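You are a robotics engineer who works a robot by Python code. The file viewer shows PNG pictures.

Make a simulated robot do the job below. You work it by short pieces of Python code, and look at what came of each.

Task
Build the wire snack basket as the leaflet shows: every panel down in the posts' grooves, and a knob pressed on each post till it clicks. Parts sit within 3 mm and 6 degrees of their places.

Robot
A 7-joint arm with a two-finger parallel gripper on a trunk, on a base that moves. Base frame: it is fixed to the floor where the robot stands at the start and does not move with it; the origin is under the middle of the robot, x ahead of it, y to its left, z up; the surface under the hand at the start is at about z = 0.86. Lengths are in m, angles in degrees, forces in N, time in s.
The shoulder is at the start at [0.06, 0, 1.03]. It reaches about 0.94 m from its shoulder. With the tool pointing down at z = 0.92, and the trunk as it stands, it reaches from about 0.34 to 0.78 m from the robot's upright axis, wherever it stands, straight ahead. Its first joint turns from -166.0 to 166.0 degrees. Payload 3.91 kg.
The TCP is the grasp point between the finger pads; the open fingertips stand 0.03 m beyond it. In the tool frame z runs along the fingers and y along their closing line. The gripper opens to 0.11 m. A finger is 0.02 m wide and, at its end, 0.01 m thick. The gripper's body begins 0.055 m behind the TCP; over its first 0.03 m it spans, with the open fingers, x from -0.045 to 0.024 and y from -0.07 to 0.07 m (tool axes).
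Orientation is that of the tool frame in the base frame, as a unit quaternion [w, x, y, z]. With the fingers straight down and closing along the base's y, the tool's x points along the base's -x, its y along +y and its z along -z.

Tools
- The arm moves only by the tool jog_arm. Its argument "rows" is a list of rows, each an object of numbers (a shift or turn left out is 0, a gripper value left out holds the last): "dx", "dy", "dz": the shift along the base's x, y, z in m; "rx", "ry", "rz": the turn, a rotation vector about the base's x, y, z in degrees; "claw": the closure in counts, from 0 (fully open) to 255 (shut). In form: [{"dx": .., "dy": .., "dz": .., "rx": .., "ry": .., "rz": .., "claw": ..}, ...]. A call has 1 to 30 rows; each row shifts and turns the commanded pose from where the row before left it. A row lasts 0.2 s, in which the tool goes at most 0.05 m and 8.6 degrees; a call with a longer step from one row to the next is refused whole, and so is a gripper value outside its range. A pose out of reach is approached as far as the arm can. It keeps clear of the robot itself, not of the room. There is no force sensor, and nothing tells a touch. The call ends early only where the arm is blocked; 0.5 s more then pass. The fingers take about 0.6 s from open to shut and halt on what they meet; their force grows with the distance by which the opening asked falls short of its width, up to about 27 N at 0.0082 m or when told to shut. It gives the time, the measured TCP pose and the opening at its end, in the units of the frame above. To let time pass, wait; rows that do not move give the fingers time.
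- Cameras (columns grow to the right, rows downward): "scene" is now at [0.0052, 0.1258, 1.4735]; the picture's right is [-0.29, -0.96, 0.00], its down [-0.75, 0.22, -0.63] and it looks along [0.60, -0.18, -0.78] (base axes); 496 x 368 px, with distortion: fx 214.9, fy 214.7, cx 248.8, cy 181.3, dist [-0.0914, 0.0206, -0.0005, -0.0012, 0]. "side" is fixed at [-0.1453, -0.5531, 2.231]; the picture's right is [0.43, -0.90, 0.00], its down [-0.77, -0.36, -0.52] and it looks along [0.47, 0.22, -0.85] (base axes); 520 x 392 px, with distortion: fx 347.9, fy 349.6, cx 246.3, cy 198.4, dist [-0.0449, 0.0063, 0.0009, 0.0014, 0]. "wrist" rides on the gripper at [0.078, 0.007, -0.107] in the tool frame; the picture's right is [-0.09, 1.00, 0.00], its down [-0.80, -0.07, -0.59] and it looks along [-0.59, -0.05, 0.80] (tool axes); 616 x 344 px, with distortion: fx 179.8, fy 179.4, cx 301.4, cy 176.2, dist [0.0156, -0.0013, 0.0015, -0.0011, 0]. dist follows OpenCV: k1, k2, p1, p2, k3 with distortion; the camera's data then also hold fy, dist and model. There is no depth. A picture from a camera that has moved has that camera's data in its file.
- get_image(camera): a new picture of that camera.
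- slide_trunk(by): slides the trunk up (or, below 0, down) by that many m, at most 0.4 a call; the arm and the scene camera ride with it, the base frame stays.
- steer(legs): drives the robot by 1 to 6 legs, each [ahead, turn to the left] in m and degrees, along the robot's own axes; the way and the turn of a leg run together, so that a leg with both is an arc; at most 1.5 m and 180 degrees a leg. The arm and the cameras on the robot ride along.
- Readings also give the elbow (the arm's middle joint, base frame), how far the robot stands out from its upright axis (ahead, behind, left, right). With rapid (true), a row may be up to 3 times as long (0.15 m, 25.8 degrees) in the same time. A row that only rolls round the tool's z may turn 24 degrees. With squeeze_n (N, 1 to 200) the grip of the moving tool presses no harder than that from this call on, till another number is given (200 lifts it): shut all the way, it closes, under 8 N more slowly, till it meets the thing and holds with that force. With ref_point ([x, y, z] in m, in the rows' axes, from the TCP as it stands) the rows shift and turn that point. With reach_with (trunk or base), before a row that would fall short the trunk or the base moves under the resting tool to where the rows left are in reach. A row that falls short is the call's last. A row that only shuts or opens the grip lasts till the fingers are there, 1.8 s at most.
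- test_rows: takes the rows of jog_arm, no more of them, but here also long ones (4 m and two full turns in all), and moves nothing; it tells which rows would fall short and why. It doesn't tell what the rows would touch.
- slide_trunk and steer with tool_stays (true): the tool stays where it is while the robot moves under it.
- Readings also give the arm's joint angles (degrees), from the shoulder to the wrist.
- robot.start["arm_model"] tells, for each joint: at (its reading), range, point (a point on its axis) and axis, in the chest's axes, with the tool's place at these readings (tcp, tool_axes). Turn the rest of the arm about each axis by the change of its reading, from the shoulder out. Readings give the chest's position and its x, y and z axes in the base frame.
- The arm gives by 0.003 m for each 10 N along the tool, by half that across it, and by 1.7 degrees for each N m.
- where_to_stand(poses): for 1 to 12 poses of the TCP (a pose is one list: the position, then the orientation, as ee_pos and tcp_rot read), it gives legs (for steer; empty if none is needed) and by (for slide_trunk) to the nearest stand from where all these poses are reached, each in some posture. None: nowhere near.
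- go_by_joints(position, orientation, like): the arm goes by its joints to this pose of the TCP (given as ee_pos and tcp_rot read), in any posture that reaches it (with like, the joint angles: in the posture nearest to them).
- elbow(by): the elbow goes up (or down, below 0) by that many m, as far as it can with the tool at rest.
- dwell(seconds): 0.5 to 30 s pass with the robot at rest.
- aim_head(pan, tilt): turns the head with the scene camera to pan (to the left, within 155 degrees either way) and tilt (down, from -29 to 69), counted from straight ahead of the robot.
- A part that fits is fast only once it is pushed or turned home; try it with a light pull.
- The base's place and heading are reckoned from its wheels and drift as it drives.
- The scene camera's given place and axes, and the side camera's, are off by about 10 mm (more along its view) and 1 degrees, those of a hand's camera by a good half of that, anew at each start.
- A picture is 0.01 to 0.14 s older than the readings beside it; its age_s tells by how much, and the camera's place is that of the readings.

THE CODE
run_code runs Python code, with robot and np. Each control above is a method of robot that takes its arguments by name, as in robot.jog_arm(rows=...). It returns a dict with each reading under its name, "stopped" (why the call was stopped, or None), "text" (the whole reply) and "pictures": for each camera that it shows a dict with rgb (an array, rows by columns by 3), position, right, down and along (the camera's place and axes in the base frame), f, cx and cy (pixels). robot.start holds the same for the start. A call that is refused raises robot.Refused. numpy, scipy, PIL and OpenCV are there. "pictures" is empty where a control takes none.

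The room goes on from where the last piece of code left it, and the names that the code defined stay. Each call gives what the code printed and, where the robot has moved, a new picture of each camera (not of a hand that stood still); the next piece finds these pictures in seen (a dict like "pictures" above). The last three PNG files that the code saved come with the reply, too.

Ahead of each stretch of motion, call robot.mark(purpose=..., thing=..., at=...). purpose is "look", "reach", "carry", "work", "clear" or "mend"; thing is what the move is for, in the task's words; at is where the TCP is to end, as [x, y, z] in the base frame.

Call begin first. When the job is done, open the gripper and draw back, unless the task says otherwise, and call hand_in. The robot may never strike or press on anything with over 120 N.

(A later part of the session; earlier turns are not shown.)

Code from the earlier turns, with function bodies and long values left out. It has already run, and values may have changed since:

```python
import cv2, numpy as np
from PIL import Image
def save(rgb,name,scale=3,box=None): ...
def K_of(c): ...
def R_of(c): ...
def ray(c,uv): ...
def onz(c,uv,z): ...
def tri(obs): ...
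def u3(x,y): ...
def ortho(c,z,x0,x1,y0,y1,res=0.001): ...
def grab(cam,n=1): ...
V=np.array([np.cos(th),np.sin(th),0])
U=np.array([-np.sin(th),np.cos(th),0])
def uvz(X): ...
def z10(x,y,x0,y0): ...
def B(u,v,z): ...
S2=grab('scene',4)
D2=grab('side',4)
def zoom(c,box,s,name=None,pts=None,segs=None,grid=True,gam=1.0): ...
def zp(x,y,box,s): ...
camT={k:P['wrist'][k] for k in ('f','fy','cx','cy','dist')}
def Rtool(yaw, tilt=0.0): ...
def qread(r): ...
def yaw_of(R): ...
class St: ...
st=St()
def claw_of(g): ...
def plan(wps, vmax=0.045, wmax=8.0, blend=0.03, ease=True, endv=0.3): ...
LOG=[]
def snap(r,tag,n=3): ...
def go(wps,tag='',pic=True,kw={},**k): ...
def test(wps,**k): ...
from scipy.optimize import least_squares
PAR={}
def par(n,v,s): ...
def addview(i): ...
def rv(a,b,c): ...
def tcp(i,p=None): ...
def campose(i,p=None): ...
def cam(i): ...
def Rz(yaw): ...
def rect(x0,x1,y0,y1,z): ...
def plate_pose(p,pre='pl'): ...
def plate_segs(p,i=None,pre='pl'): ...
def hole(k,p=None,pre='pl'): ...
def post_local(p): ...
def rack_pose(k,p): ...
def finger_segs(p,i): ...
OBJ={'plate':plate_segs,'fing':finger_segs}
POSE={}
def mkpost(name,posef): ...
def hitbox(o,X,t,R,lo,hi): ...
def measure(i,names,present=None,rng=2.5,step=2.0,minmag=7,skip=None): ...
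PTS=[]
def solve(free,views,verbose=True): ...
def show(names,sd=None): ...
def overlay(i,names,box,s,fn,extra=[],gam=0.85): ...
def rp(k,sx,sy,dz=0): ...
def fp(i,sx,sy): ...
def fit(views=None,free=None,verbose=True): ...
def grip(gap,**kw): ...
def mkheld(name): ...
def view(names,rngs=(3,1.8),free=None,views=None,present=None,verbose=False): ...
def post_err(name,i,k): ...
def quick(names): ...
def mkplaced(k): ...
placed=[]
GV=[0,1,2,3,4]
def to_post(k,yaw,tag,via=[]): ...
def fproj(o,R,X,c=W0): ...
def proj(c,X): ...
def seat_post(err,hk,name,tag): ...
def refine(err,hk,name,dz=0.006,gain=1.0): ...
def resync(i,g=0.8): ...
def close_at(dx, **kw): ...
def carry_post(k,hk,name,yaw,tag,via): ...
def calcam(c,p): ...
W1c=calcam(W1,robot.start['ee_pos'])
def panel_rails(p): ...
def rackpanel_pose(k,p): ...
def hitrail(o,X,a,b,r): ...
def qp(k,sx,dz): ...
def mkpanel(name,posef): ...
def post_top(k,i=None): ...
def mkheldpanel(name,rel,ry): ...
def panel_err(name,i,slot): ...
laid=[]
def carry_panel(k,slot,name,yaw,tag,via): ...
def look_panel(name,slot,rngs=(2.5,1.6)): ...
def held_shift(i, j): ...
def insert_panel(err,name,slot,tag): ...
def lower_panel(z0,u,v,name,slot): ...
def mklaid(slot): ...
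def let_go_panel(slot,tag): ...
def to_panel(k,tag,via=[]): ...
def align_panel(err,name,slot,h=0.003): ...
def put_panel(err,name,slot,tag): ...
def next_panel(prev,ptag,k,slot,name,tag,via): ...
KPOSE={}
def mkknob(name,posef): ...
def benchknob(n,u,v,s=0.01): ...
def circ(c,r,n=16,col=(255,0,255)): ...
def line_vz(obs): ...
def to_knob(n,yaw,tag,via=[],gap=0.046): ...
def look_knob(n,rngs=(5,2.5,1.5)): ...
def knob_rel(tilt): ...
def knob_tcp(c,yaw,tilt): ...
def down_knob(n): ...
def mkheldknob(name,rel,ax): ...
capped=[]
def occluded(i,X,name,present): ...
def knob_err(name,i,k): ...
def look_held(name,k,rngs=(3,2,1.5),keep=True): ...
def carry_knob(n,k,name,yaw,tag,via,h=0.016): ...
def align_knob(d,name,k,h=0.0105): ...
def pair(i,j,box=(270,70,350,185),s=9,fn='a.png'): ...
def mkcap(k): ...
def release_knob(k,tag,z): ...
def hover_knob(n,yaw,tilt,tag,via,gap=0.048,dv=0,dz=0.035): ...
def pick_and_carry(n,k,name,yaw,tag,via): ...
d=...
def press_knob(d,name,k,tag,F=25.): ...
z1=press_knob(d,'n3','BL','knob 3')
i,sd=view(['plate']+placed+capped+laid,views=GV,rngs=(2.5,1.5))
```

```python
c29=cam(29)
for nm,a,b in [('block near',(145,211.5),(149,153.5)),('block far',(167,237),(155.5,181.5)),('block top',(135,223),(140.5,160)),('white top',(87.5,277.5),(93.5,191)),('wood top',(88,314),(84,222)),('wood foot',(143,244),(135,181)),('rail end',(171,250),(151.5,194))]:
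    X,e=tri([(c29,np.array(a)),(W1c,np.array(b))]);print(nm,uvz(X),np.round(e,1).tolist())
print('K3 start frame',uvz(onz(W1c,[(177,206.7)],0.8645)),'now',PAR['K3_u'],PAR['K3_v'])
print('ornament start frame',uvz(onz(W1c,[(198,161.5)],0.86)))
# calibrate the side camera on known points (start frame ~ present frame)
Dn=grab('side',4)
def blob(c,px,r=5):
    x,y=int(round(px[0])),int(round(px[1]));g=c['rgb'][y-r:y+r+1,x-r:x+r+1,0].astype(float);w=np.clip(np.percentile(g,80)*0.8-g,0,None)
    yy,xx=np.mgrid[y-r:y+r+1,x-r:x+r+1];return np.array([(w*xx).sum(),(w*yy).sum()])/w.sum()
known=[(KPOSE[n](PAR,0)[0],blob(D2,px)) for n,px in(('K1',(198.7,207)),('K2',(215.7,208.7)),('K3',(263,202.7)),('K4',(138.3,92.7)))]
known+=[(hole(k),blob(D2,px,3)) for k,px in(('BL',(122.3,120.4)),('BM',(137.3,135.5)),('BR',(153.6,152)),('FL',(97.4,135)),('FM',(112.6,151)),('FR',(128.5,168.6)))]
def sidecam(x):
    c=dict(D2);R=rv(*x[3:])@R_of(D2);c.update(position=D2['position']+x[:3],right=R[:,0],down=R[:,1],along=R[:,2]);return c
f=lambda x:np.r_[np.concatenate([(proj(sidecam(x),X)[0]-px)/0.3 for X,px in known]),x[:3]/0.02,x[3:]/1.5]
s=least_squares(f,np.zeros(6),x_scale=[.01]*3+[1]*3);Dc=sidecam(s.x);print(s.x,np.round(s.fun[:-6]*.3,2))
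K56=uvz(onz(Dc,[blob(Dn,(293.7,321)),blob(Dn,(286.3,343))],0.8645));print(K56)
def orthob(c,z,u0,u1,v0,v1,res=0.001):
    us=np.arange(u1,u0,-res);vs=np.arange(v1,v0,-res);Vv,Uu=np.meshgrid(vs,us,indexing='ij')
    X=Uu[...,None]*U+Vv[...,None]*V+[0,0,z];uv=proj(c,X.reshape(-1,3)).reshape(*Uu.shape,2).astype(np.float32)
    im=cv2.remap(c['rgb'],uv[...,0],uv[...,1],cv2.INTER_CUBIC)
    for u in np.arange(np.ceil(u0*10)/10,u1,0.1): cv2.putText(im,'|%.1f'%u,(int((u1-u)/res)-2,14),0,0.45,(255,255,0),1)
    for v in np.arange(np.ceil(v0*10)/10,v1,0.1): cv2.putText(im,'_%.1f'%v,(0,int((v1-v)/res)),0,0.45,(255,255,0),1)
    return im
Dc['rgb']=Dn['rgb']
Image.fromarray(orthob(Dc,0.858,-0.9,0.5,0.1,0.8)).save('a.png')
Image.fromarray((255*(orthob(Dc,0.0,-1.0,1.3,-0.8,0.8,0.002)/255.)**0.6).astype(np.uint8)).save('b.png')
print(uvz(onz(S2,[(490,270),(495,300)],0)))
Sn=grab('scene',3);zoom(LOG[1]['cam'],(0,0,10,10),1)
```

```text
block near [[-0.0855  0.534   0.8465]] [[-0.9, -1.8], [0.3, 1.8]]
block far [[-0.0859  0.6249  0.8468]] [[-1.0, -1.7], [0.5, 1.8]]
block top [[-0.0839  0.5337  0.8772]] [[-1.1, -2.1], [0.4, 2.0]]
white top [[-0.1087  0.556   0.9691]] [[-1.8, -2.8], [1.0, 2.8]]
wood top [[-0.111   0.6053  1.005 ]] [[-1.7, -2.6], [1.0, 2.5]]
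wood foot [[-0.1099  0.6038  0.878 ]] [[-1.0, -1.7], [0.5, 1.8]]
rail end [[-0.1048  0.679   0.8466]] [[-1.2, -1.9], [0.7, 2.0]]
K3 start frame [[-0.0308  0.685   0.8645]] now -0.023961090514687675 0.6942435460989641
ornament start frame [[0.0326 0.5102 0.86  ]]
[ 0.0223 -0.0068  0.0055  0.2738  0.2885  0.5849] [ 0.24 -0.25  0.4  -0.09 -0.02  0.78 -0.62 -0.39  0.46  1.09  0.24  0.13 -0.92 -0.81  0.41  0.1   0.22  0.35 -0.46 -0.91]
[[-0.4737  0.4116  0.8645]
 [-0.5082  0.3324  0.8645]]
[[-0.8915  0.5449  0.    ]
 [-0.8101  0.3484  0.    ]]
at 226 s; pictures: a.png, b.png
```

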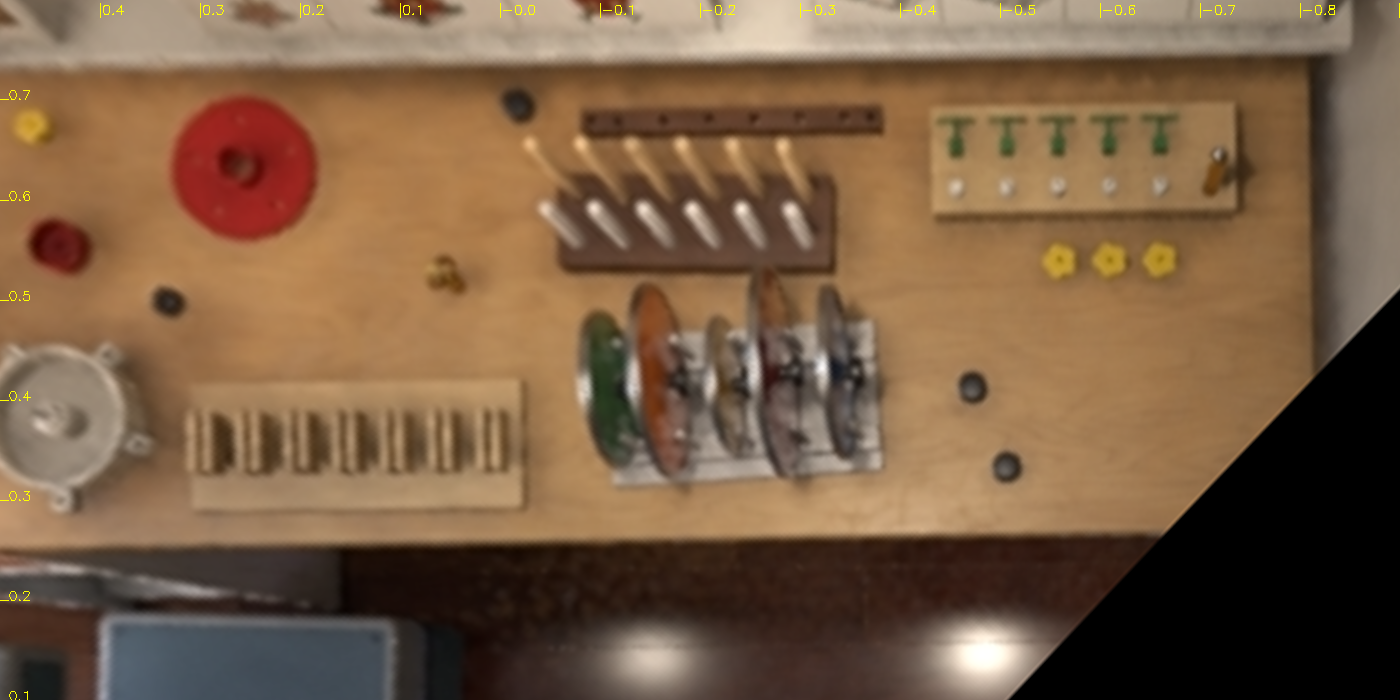

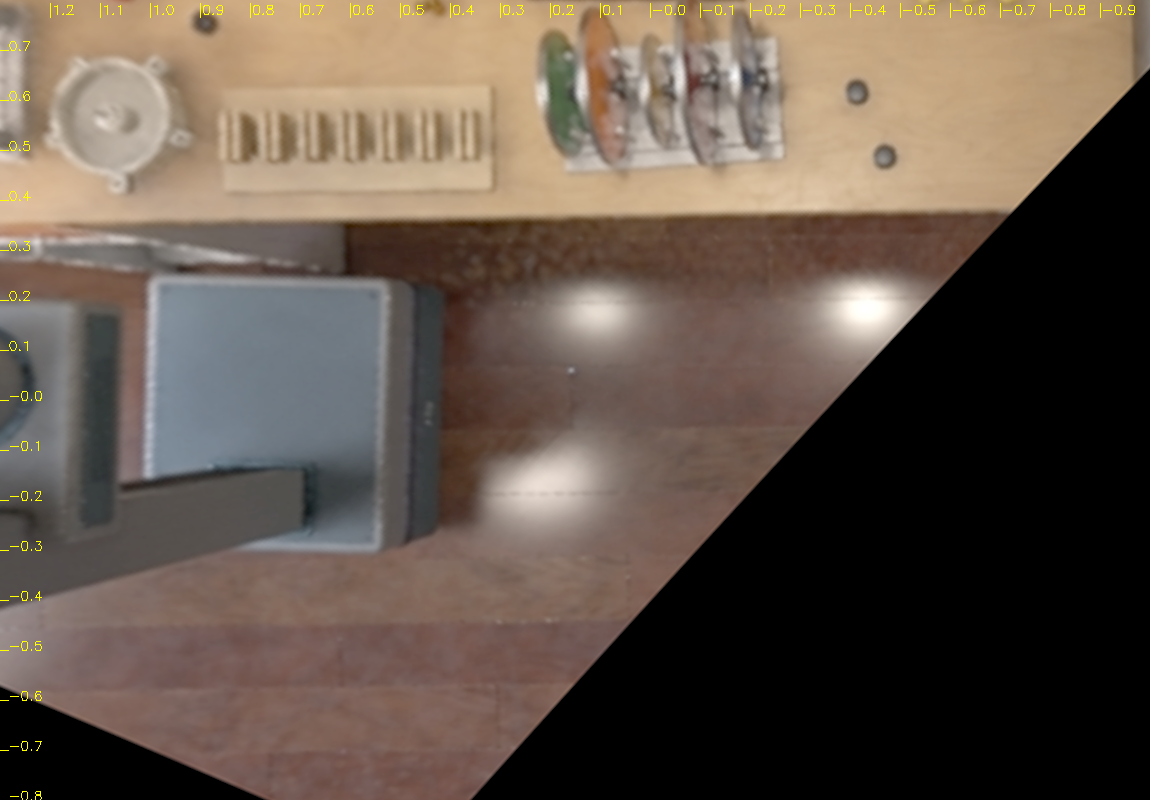

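```python
def after_drive(r):
    st.p=uvz(r['ee_pos'])[0];st.yaw=yaw_of(qread(r));st.r=r
    x,y,h=r['robot x, y, heading'];print('base u,v',uvz([x,y,0])[0][:2],'heading from bench normal',h+21,'tcp',st.p,st.yaw,r['stopped'])
robot.mark(purpose='reach',thing='knobs 4 to 6 (stand to the right of the basket)',at=B(0.21,0.36,1.13).tolist())
r=robot.steer(legs=[[-0.28,100],[-0.49,0],[0.165,-90]]);print(r['text']);after_drive(r)
e=snap(r,'stand 2')
zoom(e['cam'],(0,0,616,300),3,'a.png')
```

```text
time_s: 237.0
ee_pos: [0.4123, 0.0763, 1.1305]
tcp_rot: [0.002, 0.091, 0.996, 0.0]
finger_gap: 0.0478
joint angles: [-39.0, -7.8, -20.0, 115.8, -2.9, 71.3, 18.6]
elbow: [0.0673, 0.0278, 1.4134]
trunk travel left (down, up): [-0.475, 0.135]
robot x, y, heading: [0.0201, 0.0606, -11.7]
stands out: [0.429, 0.255, 0.258, 0.258]
chest position: [0.0215, 0.0612, 1.0297]
chest axes: [[0.9786, -0.2059, -0.0002], [0.2059, 0.9786, -0.0001], [0.0002, 0.0001, 1.0]]
head pan, tilt: [8.1, 52.0]
cut short: leg 1
base u,v [ 0.0638 -0.003 ] heading from bench normal 9.3 tcp [0.219  0.3576 1.1305] 10.559318242427992 None
at 237 s; pictures: scene, wrist, side, a.png
```

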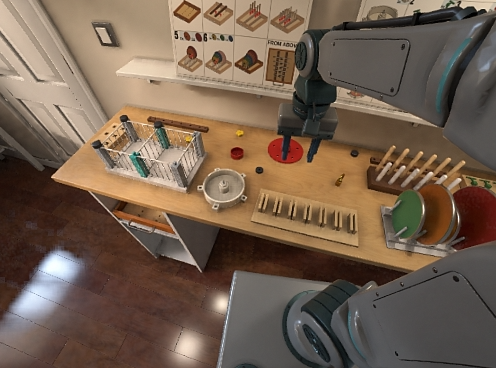

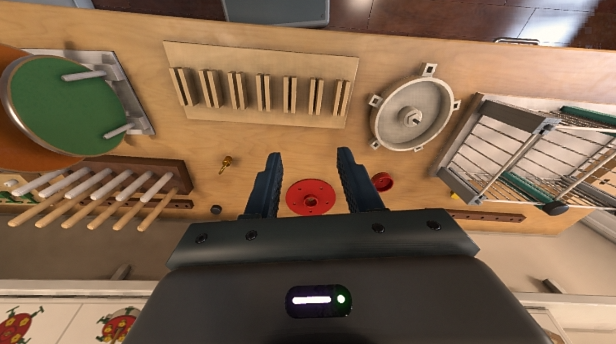

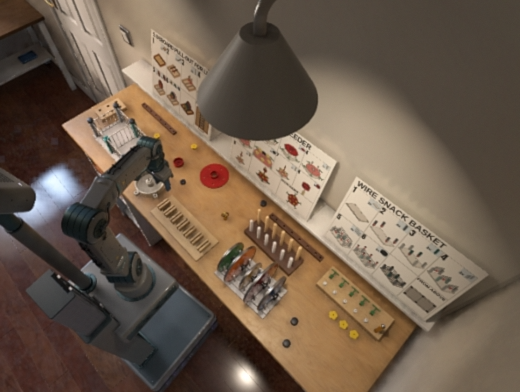

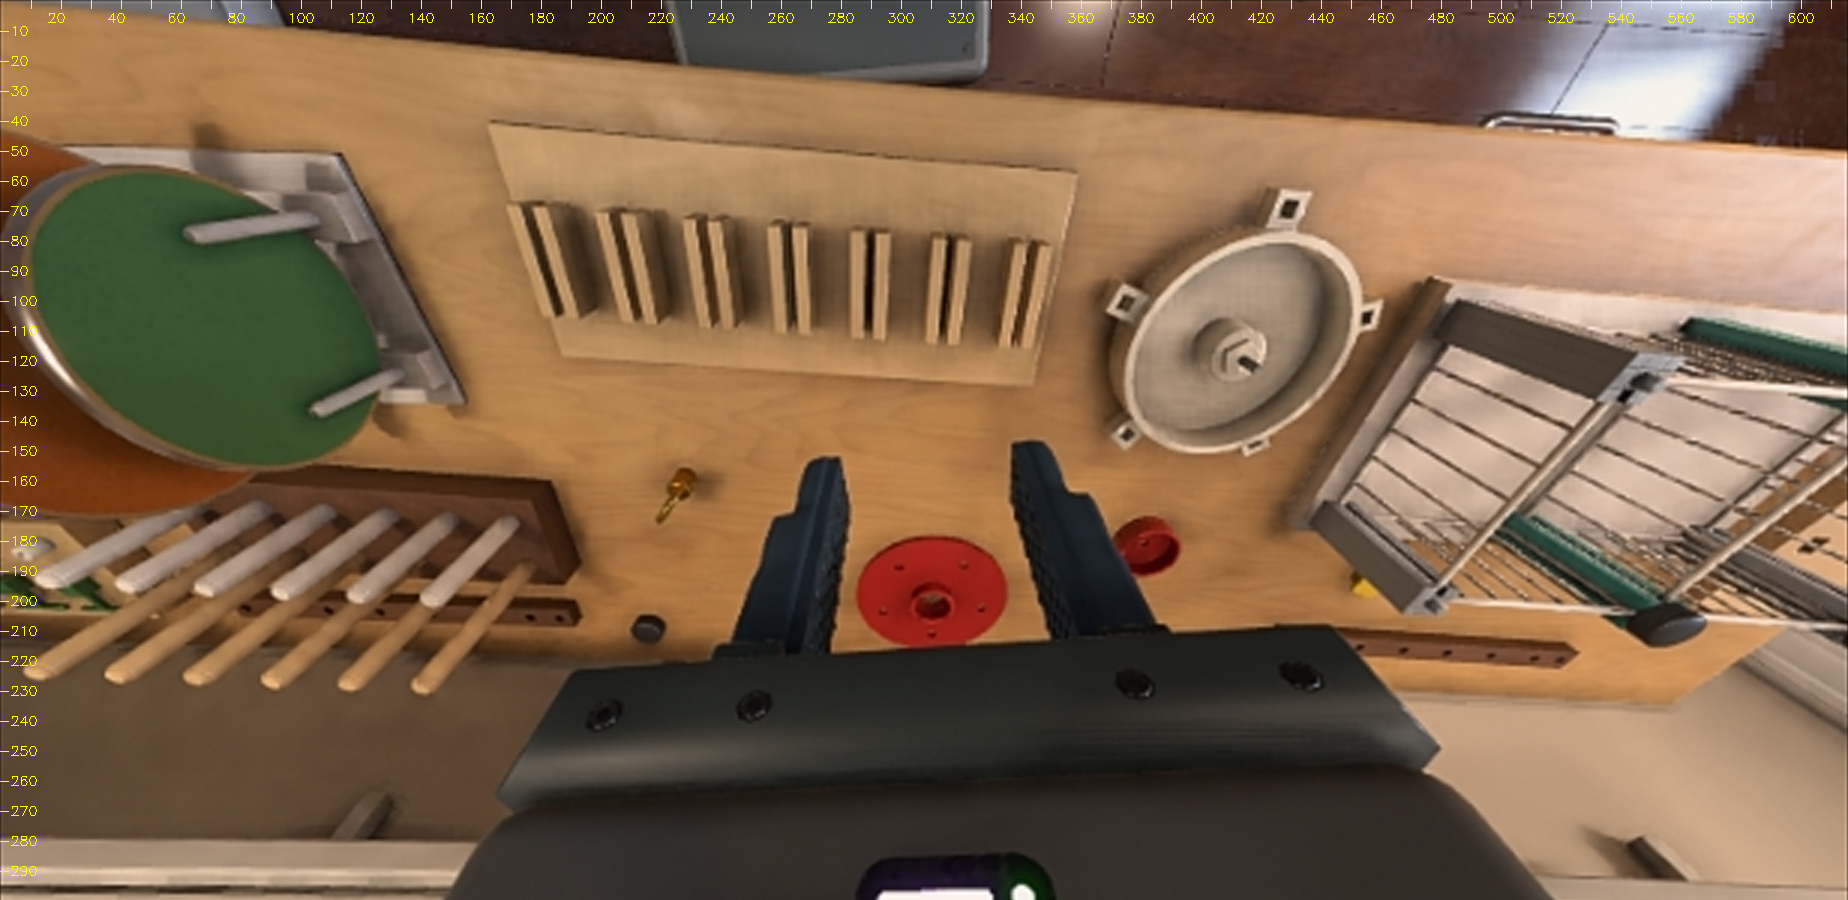

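```python
_snap0=snap
def snap(r,tag,n=3):
    e=_snap0(r,tag,n);e['pre']='p2';return e
i2=len(LOG)-1;LOG[i2]['pre']='p2';addview(i2)
OBJ['plate']=lambda p,i:plate_segs(p,i,LOG[i].get('pre','pl'))
par('p2_u',PAR['pl_u'],0.03);par('p2_v',PAR['pl_v'],0.03);par('p2_y',0,3)
def ptop(k,dz):
    def f(p):
        t,R=POSE['P'+k](p,i2);return t+R[:,2]*dz
    return f
PTS+= [(i2,ptop('FR',0.002),np.array((546.5,125.5)),1.),(i2,ptop('BR',0.002),np.array((477.5,199)),1.),(i2,ptop('BM',0.0065),np.array((555.5,208)),1.)]
solve(['p2_u','p2_v','p2_y'],[i2],False);PTS.clear();show(['p2_u','p2_v','p2_y'])
for rng in(3,2,1.5):
    measure(i2,['plate']+placed+capped+laid,rng=rng);sd=solve(['p2_u','p2_v','p2_y']+[f'v{i2}_{n}' for n in('u','v','z','rx','ry','rz')],[i2],False)
show(['p2_u','p2_v','p2_y'],sd);GV.append(i2)
overlay(i2,['plate']+placed+capped,(420,70,616,230),7,'a.png')
c=cam(i2)
k3=uvz(onz(c,[(215.8,209.3)],0.8645))[0];benchknob('K3b',k3[0],k3[1])
for rng in(2.5,1.5): measure(i2,['K3b'],rng=rng,minmag=15);solve(['K3b_u','K3b_v'],[i2],False)
show(['K3b_u','K3b_v'])
print('ornament',uvz(onz(c,[(228,159)],0.858)),uvz(onz(c,[(219.5,173)],0.912)))
print('wood peg foot',uvz(onz(c,[(174,190)],0.888)),'top',uvz(onz(c,[(140.5,228.5)],1.008)),'white',uvz(onz(c,[(169,174.5)],0.888)),uvz(onz(c,[(143.5,200)],0.975)))
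print('rail end',uvz(onz(c,[(192,199.5),(193,206)],0.858)),'block',uvz(onz(c,[(183.5,160),(193,187)],0.858)))
print('shelf lower edge',uvz(onz(c,[(10,280),(150,281)],1.093)))
print('wall',uvz(onz(c,[(190,219),(520,234)],0.858)))
camT.update(position=np.array([PAR['cx'],PAR['cy'],PAR['cz']]));print('rail ends in tool',onz(camT,[(165.5,264),(479.5,249),(191,223),(442,208)],-0.055))
S3=grab('scene',3);zoom(S3,(255,15,375,175),8,'b.png',gam=0.6)
```

```text
p2_u 714.10, p2_v 410.78, p2_y 1.19
p2_u 715.97±0.66, p2_v 413.56±0.93, p2_y 0.77±0.08
K3b_u -11.68, K3b_v 698.92
ornament [[0.0473 0.5215 0.858 ]] [[0.0457 0.5251 0.912 ]]
wood peg foot [[-0.0896  0.609   0.888 ]] top [[-0.0863  0.6053  1.008 ]] white [[-0.0855  0.5593  0.888 ]] [[-0.0841  0.5583  0.975 ]]
rail end [[-0.0756  0.6708  0.858 ]
 [-0.0797  0.6981  0.858 ]] block [[-0.0607  0.5347  0.858 ]
 [-0.0605  0.6218  0.858 ]]
shelf lower edge [[-0.2425  0.6393  1.093 ]
 [-0.0232  0.6311  1.093 ]]
wall [[-0.1042  0.7594  0.858 ]
 [ 0.9905  0.7285  0.858 ]]
rail ends in tool [[-0.0082 -0.0826 -0.055 ]
 [-0.0081  0.0831 -0.055 ]
 [ 0.0239 -0.0534 -0.055 ]
 [ 0.024   0.0538 -0.055 ]]
at 237 s; pictures: a.png, b.png
```

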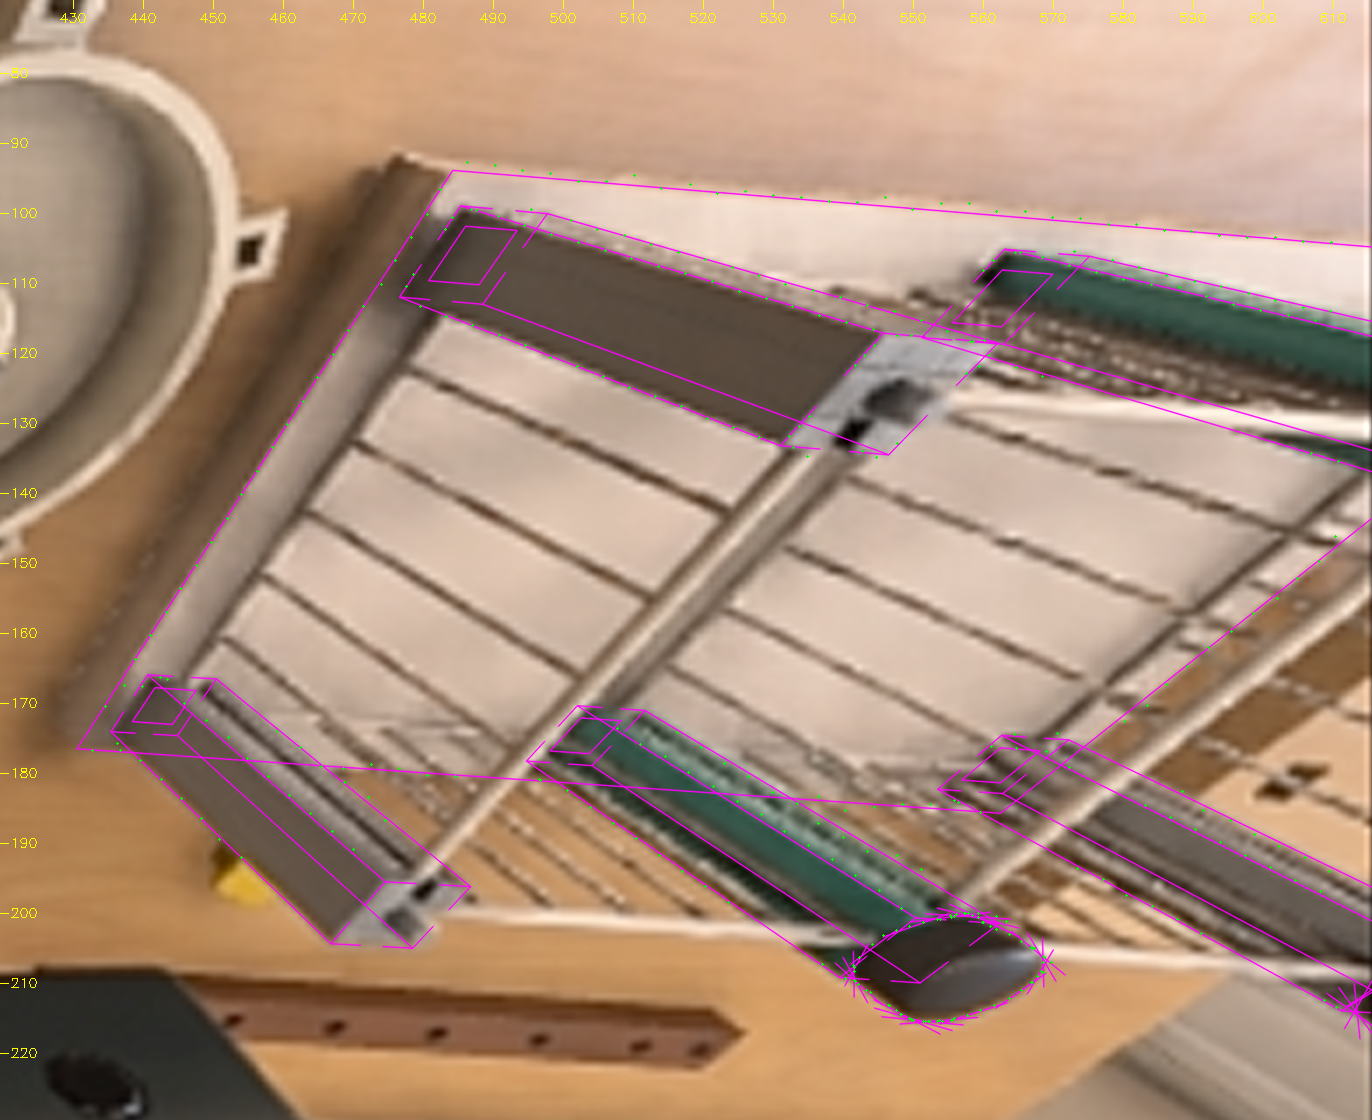

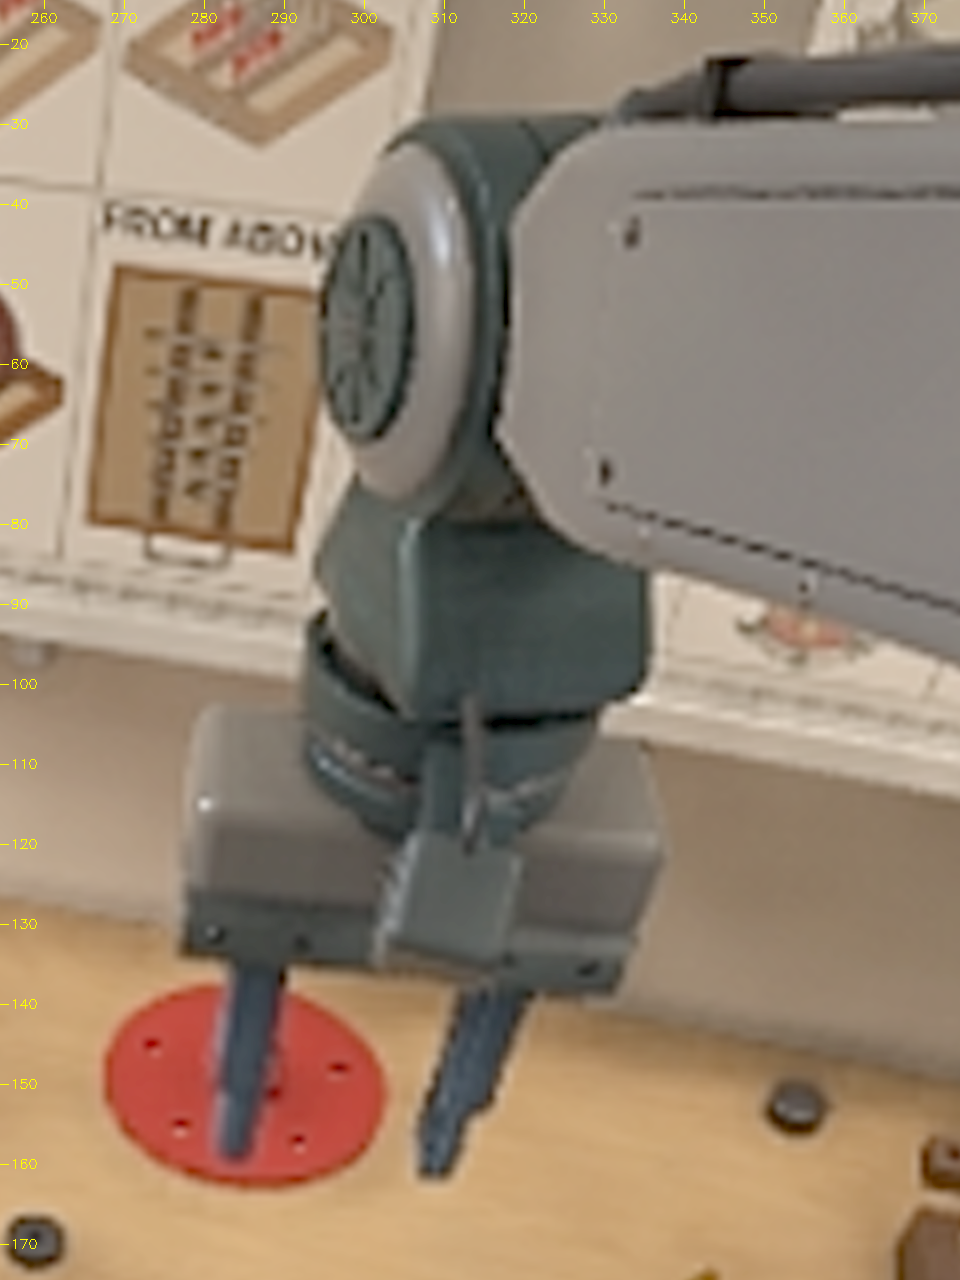

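```python
import inspect
S=grab('scene',3);D=grab('side',3);W=grab('wrist',3)
zoom(S,(0,0,496,368),2,'a.png',grid=False)
zoom(D,(0,0,520,392),2,'b.png',grid=False)
zoom(W,(0,0,616,344),2,'c.png',grid=False)
for k in ['FM','BR','FR','FL','BM','BL']: print(k,uvz(post_top(k,92))[0])
print(uvz(KPOSE['K3b'](PAR,0)[0]))
```

```text
FM [0.7152 0.3381 0.9821]
BR [0.567  0.4901 0.9821]
FR [0.5646 0.3404 0.9821]
FL [0.865  0.3361 0.9821]
BM [0.7169 0.4883 0.9821]
BL [0.8672 0.486  0.9821]
[[-0.0117  0.6989  0.8645]]
at 237 s; pictures: a.png, b.png, c.png
```

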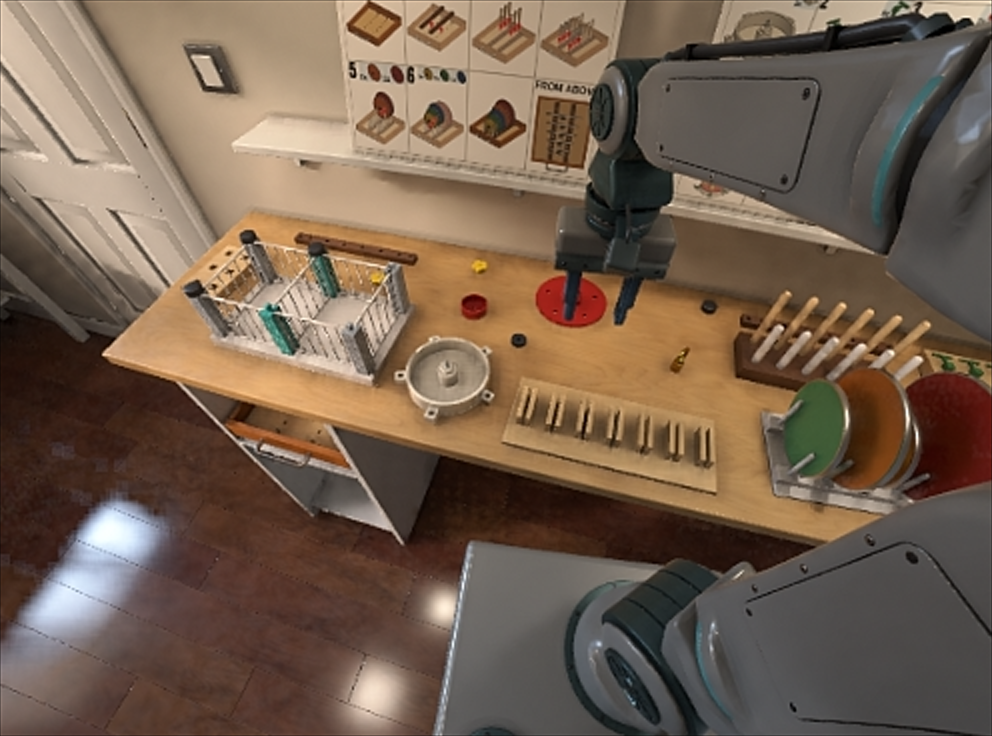

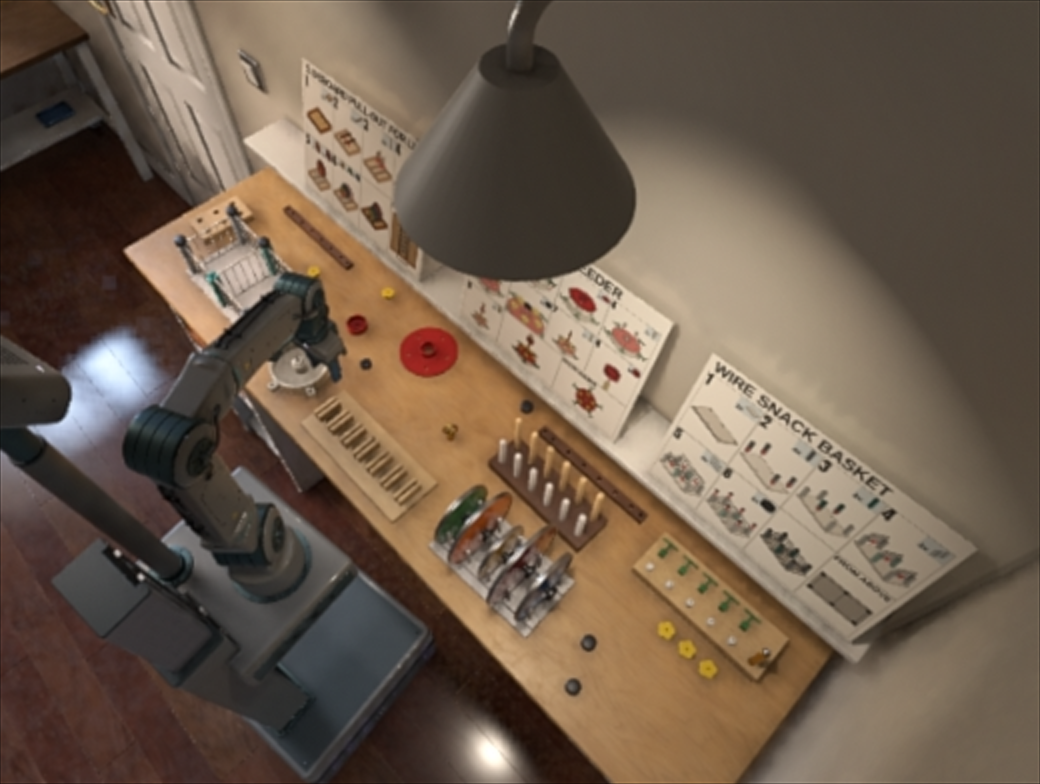

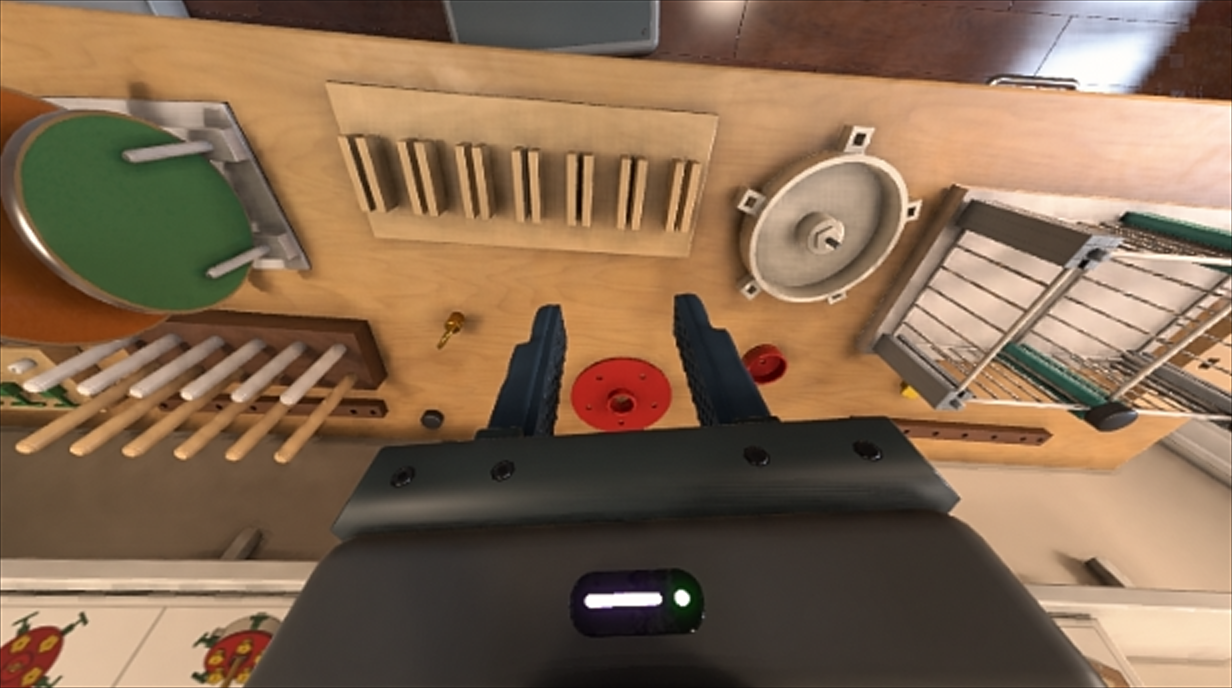

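```python
for i in range(66,len(LOG)): print(i,LOG[i]['tag'],np.round(LOG[i]['cmd'],4),LOG[i]['gap'])
def hand_pts():
    P=[]
    for z in np.linspace(-0.055,0.03,8):
        for y in(-0.036,0.036):
            for x in(-0.01,0.01): P.append((x,y,z,0))
    for z in(-0.055,-0.085,-0.12,-0.145):
        for y in np.linspace(-0.072,0.072,7):
            for x in(-0.045,0.03): P.append((x,y,z,0))
    P.append((0.078,0.007,-0.107,0.024))
    for z in(-0.16,-0.205,-0.25): P.append((0,0,z,0.054))
    return np.array(P)
HP=hand_pts()
def dbox(X,lo,hi): return np.linalg.norm(np.maximum(np.maximum(np.array(lo)-X,X-np.array(hi)),0),axis=1)
OBST={'shelf':((-1,0.63,1.093),(1,0.76,1.5)),'wall':((-1,0.755,0.8),(1,0.9,1.5)),'pegs':((-0.36,0.55,0.85),(-0.08,0.615,1.012)),'block':((-0.38,0.53,0.85),(-0.06,0.64,0.89)),
 'orn':((0.03,0.506,0.85),(0.064,0.54,0.917)),'lids':((-0.385,0.30,0.85),(-0.07,0.51,1.05)),'disc':((0.2,0.56,0.85),(0.34,0.70,0.89)),'basket':((0.55,0.325,0.85),(0.88,0.505,0.997))}
def clear(wps,**k):
    rows,T=plan(wps,**k);res={n:(9,None) for n in OBST}
    for j in range(len(T)-1):
        for f in(0.33,0.66,1):
            t=T[j]*(1-f)+T[j+1]*f
            X=uvz(B(*t[:3])+Rtool(t[3],t[5]).apply(HP[:,:3]))
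            for n,(lo,hi) in OBST.items():
                d=dbox(X,lo,hi)-HP[:,3];m=d.argmin()
                if d[m]<res[n][0]: res[n]=(d[m],(j,tuple(np.round(HP[m,:3],3).tolist())))
    for n,(d,w) in res.items():
        if d<0.12: print(f'  {n}: {d*1000:.0f} mm',w)
    print(len(rows),robot.test_rows(rows=rows[:30])['text'])
yaw,tilt=-35,42
g=knob_tcp(KPOSE['K3b'](PAR,0)[0],yaw,tilt);bk=np.array([-np.sin(np.radians(yaw)),-np.cos(np.radians(yaw)),0]);print(g,bk)
hov=g+bk*0.022+[0,0,0.024]
via=g+bk*0.13+[0,0,0.10]
W4=[(*via,yaw+5,0.048,tilt-6),(*hov,yaw,0.048,tilt)]
clear(W4+[tuple(g)],blend=0.05)
```

```text
66 hover knob 1 [ 0.166   0.5382  0.926   0.     15.    ] 0.0501
67 at knob [ 0.1664  0.538   0.8916  0.     15.    ] 0.0501
68 over FL [ 0.8593  0.3401  1.0315  0.     15.    ] 0.0287
69 align [ 0.8594  0.3401  1.0258  0.     15.    ] 0.0287
70 cmd 0.004 [ 0.8595  0.3402  1.0191  0.     15.    ] 0.0287
71 cmd 0.0 [ 0.8595  0.3402  1.0151  0.     15.    ] 0.0287
72 cmd -0.003 [ 0.8595  0.3402  1.0121  0.     15.    ] 0.0287
73 cmd -0.006 [ 0.8595  0.3402  1.0091  0.     15.    ] 0.0287
74 press [ 0.8595  0.3402  1.0061  0.     15.    ] 0.0286
75 pull [ 0.8595  0.3402  1.0191  0.     15.    ] 0.0283
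76 released [ 0.8595  0.3402  1.0116  0.     15.    ] 0.0476
77 hover knob 2 [  0.1024   0.5172   0.9247 -25.       0.    ] 0.0476
78 at knob [  0.1032   0.5169   0.8905 -25.       0.    ] 0.0476
79 over BM [0.7088 0.498  1.0304 0.     0.    ] 0.0288
80 align [0.7087 0.4979 1.0247 0.     0.    ] 0.0288
81 press [0.7086 0.498  1.006  0.     0.    ] 0.0293
82 pull [0.7086 0.498  1.0178 0.     0.    ] 0.0292
83 released [0.7086 0.498  1.0118 0.     0.    ] 0.0479
84 hover knob 3 [ 0.9961  0.661   0.9201  0.     35.    ] 0.0479
85 at knob [ 0.9961  0.673   0.8907  0.     35.    ] 0.0479
86 over BL [ 0.8589  0.4839  1.0298  0.     35.    ] 0.029
87 align [ 0.8589  0.4837  1.0239  0.     35.    ] 0.029
88 press [ 0.859   0.4857  1.0063  0.     35.    ] 0.029
89 pull [ 0.859   0.4839  1.017   0.     35.    ] 0.0288
90 released [ 0.859   0.4839  1.0115  0.     35.    ] 0.0478
91 drawn in [0.7  0.37 1.13 0.   0.  ] 0.0478
92 stand 2 [ 0.219   0.3576  1.1305 10.5593  0.    ] 0.0478
[-0.0018  0.6848  0.889 ] [ 0.5736 -0.8192  0.    ]
  shelf: 12 mm (8, (-0.045, 0.072, -0.145))
  wall: 27 mm (11, (-0.01, 0.036, 0.03))
  pegs: 32 mm (10, (-0.045, -0.072, -0.055))
  block: 37 mm (11, (0.01, -0.036, 0.006))
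  orn: 17 mm (10, (0.078, 0.007, -0.107))
  lids: 83 mm (9, (0.03, -0.072, -0.055))
  disc: 96 mm (9, (0.078, 0.007, -0.107))
12 every row is in reach
at 237 s; pictures: scene, wrist, side
```

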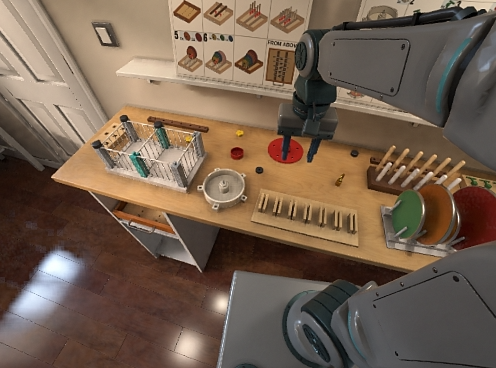

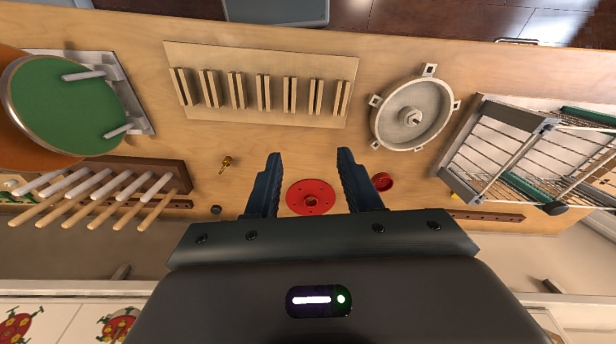

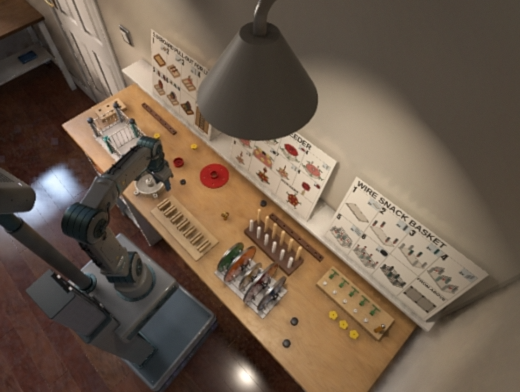

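```python
for yaw,tilt,b,h in [(-35,42,0.13,0.065),(-40,43,0.13,0.065),(-40,45,0.14,0.07),(-45,45,0.14,0.07)]:
    g=knob_tcp(KPOSE['K3b'](PAR,0)[0],yaw,tilt);bk=np.array([-np.sin(np.radians(yaw)),-np.cos(np.radians(yaw)),0])
    hov=g+bk*0.024+[0,0,0.022];via=g+bk*b+[0,0,h]
    W4=[(*via,yaw+3,0.048,tilt),(*hov,yaw,0.048,tilt)]
    print(yaw,tilt,g);clear(W4+[tuple(g)],blend=0.05)
```

```text
-35 42 [-0.0018  0.6848  0.889 ]
  shelf: 23 mm (12, (0.0, 0.0, -0.205))
  wall: 27 mm (12, (-0.01, 0.036, 0.03))
  pegs: 32 mm (11, (-0.045, -0.072, -0.055))
  block: 37 mm (12, (0.01, -0.036, 0.006))
  orn: 15 mm (11, (0.078, 0.007, -0.107))
  lids: 83 mm (10, (-0.045, -0.072, -0.12))
  disc: 88 mm (10, (0.078, 0.007, -0.107))
13 every row is in reach
-40 43 [-0.0004  0.6855  0.8887]
  shelf: 20 mm (12, (0.0, 0.0, -0.205))
  wall: 25 mm (12, (-0.01, 0.036, 0.03))
  pegs: 34 mm (12, (-0.045, -0.072, -0.055))
  block: 39 mm (11, (0.01, -0.036, 0.03))
  orn: 28 mm (7, (0.01, -0.036, 0.03))
  lids: 94 mm (10, (-0.045, -0.072, -0.12))
  disc: 73 mm (10, (0.078, 0.007, -0.107))
13 every row is in reach
-40 45 [-0.      0.685   0.8883]
  shelf: 27 mm (12, (0.0, 0.0, -0.205))
  wall: 25 mm (13, (-0.01, 0.036, 0.03))
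  pegs: 35 mm (13, (-0.045, -0.072, -0.055))
  block: 39 mm (12, (0.01, -0.036, 0.03))
  orn: 27 mm (12, (0.078, 0.007, -0.107))
  lids: 94 mm (10, (-0.045, -0.072, -0.085))
  disc: 70 mm (10, (0.078, 0.007, -0.107))
14 every row is in reach
-45 45 [0.0011 0.6861 0.8883]
  shelf: 20 mm (12, (0.0, 0.0, -0.205))
  wall: 23 mm (13, (-0.045, 0.072, -0.055))
  pegs: 38 mm (13, (-0.045, -0.072, -0.055))
  block: 40 mm (13, (0.01, -0.036, 0.03))
  orn: 27 mm (11, (0.03, -0.072, -0.055))
  lids: 103 mm (11, (-0.045, -0.072, -0.085))
  disc: 57 mm (10, (0.078, 0.007, -0.107))
14 every row is in reach
at 237 s; pictures: scene, wrist, side
```

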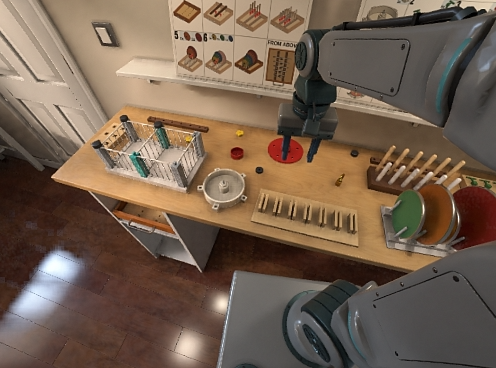

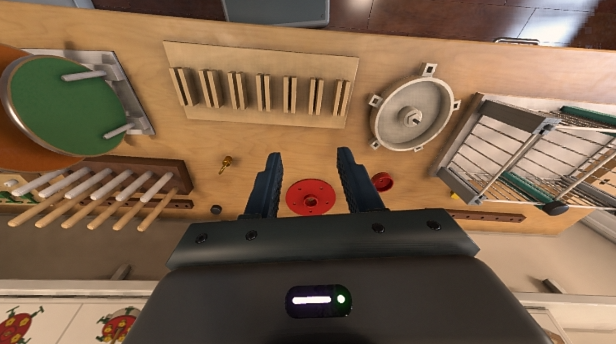

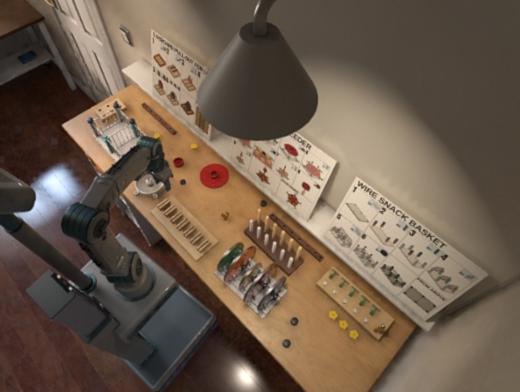

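```python
yaw,tilt=-39,44
g=knob_tcp(KPOSE['K3b'](PAR,0)[0],yaw,tilt);bk=np.array([-np.sin(np.radians(yaw)),-np.cos(np.radians(yaw)),0])
hov=g+bk*0.028+[0,0,0.022];via=g+bk*0.14+[0,0,0.075]
W4=[(*via,yaw+3,0.048,tilt),(*hov,yaw,0.048,tilt)]
clear(W4+[tuple(g)],blend=0.05)
robot.mark(purpose='reach',thing='knob 4',at=B(*g).tolist())
go(W4,'hover knob 4',blend=0.05,vmax=0.04,endv=0.25)
d=look_knob('K3b',(6,3,1.5))
zoom(grab('scene',2),(250,80,450,230),5,'b.png')
```

```text
shelf: 26 mm (12, (0.0, 0.0, -0.205))
  wall: 25 mm (12, (-0.01, 0.036, 0.03))
  pegs: 34 mm (12, (-0.045, -0.072, -0.055))
  block: 39 mm (11, (0.01, -0.036, 0.03))
  orn: 25 mm (11, (0.078, 0.007, -0.107))
  lids: 92 mm (10, (-0.045, -0.072, -0.12))
  disc: 74 mm (10, (0.078, 0.007, -0.107))
13 every row is in reach
[93] hover knob 4 rows 13 t 240.1 cmd [0.0172 0.6633 0.9105] yaw -39.0 read-cmd mm [ 2.  -1.1 -0.1] rot [-0.07 -0.22 -0.05] gap 0.0478 q [-23.2, 42.5, -37.9, 106.6, -49.4, 9.2, 95.5] chest z 1.0296
view 93: fit-cmd mm [ 1.77 -0.99 -0.08] fit-read [-0.26  0.12  0.03] res {'fing': 26, 'K3b': 20}
kn_R 14.46±0.06, kn_h 13.18±0.29, kn_c 1.07±0.34, be_z 857.88±0.32, K3b_u -10.86±0.71, K3b_v 697.99±0.85
knob centre in tool mm [-1.403  -0.6221 65.3417] in bench [-29.789   35.6683 -45.9597]
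at 240 s; pictures: scene, wrist, side, a.png, b.png
```

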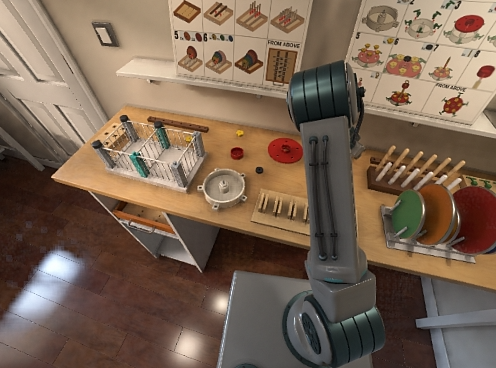

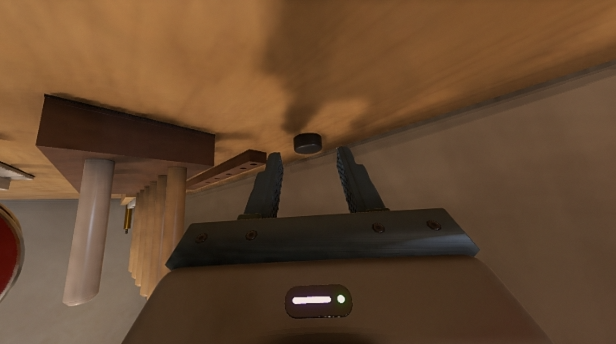

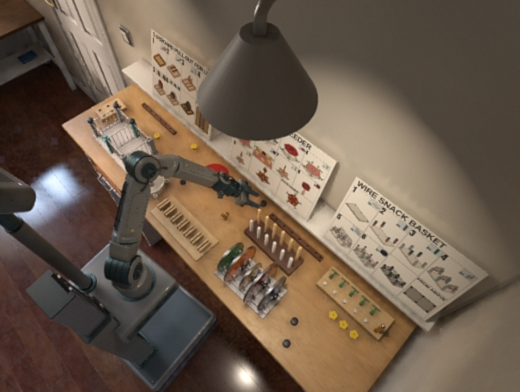

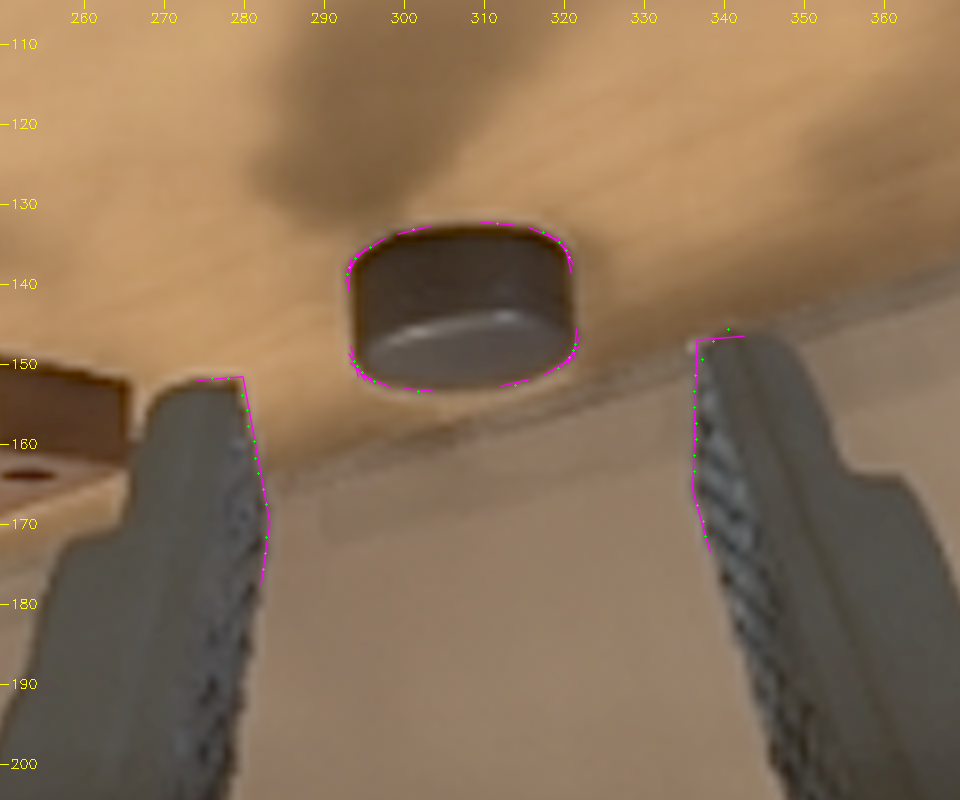

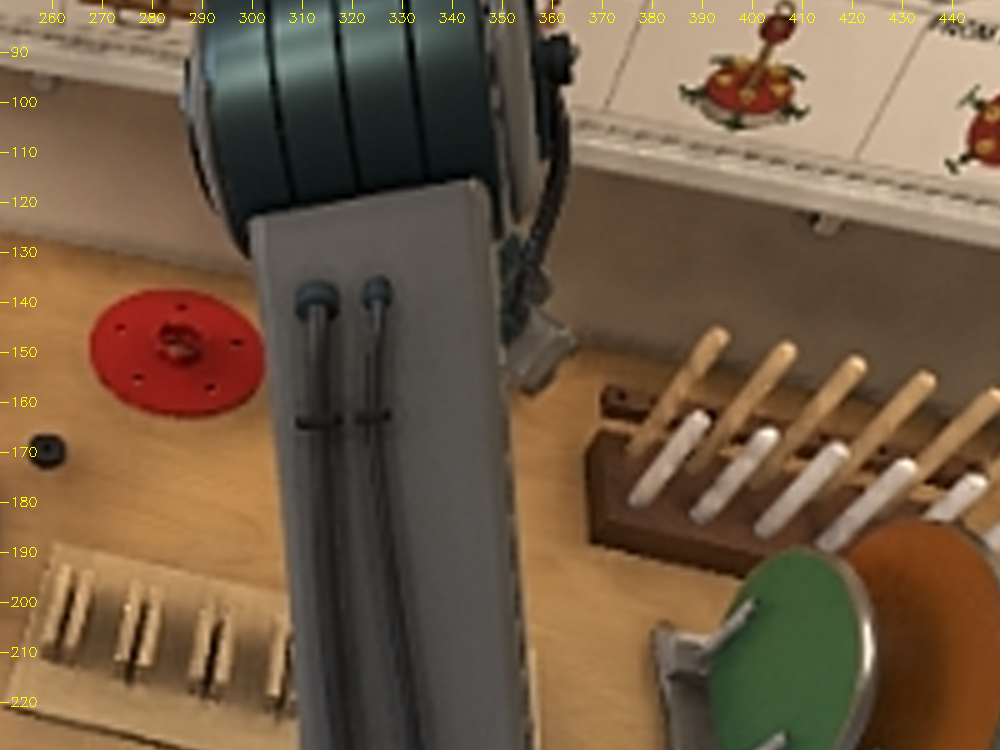

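```python
resync(len(LOG)-1,0.6)
g=knob_tcp(KPOSE['K3b'](PAR,0)[0],st.yaw,st.tilt)
W=[(g[0]+bk[0]*0.008,g[1]+bk[1]*0.008,g[2]+0.01),(g[0],g[1],g[2]+0.001)]
test(W,vmax=0.012,blend=0.005)
go(W,'at knob',vmax=0.012,blend=0.005)
d=look_knob('K3b',(3,2,1.5));t,R=tcp(len(LOG)-1);print('rel',1000*(d@R-knob_rel(st.tilt)),knob_rel(st.tilt))
```

```text
5 every row is in reach
[94] at knob rows 5 t 241.4 cmd [0.0004 0.6841 0.8895] yaw -39.0 read-cmd mm [-1.3  0.4 -0.6] rot [-0.04 -0.15  0.13] gap 0.0478 q [-18.9, 46.7, -36.2, 102.4, -48.7, 7.6, 94.5] chest z 1.0296
view 94: fit-cmd mm [-1.25  0.36 -1.04] fit-read [ 0.08 -0.03 -0.43] res {'fing': 26, 'K3b': 20}
kn_R 14.46±0.06, kn_h 13.21±0.28, kn_c 1.12±0.32, be_z 857.93±0.31, K3b_u -10.95±0.56, K3b_v 698.05±0.66
knob centre in tool mm [ 4.5488  0.7593 28.9361] in bench [-10.0774  13.5684 -23.9356]
rel [ 0.6821  0.7593 -0.7128] [0.0039 0.     0.0296]
at 241 s; pictures: scene, wrist, side, a.png
```

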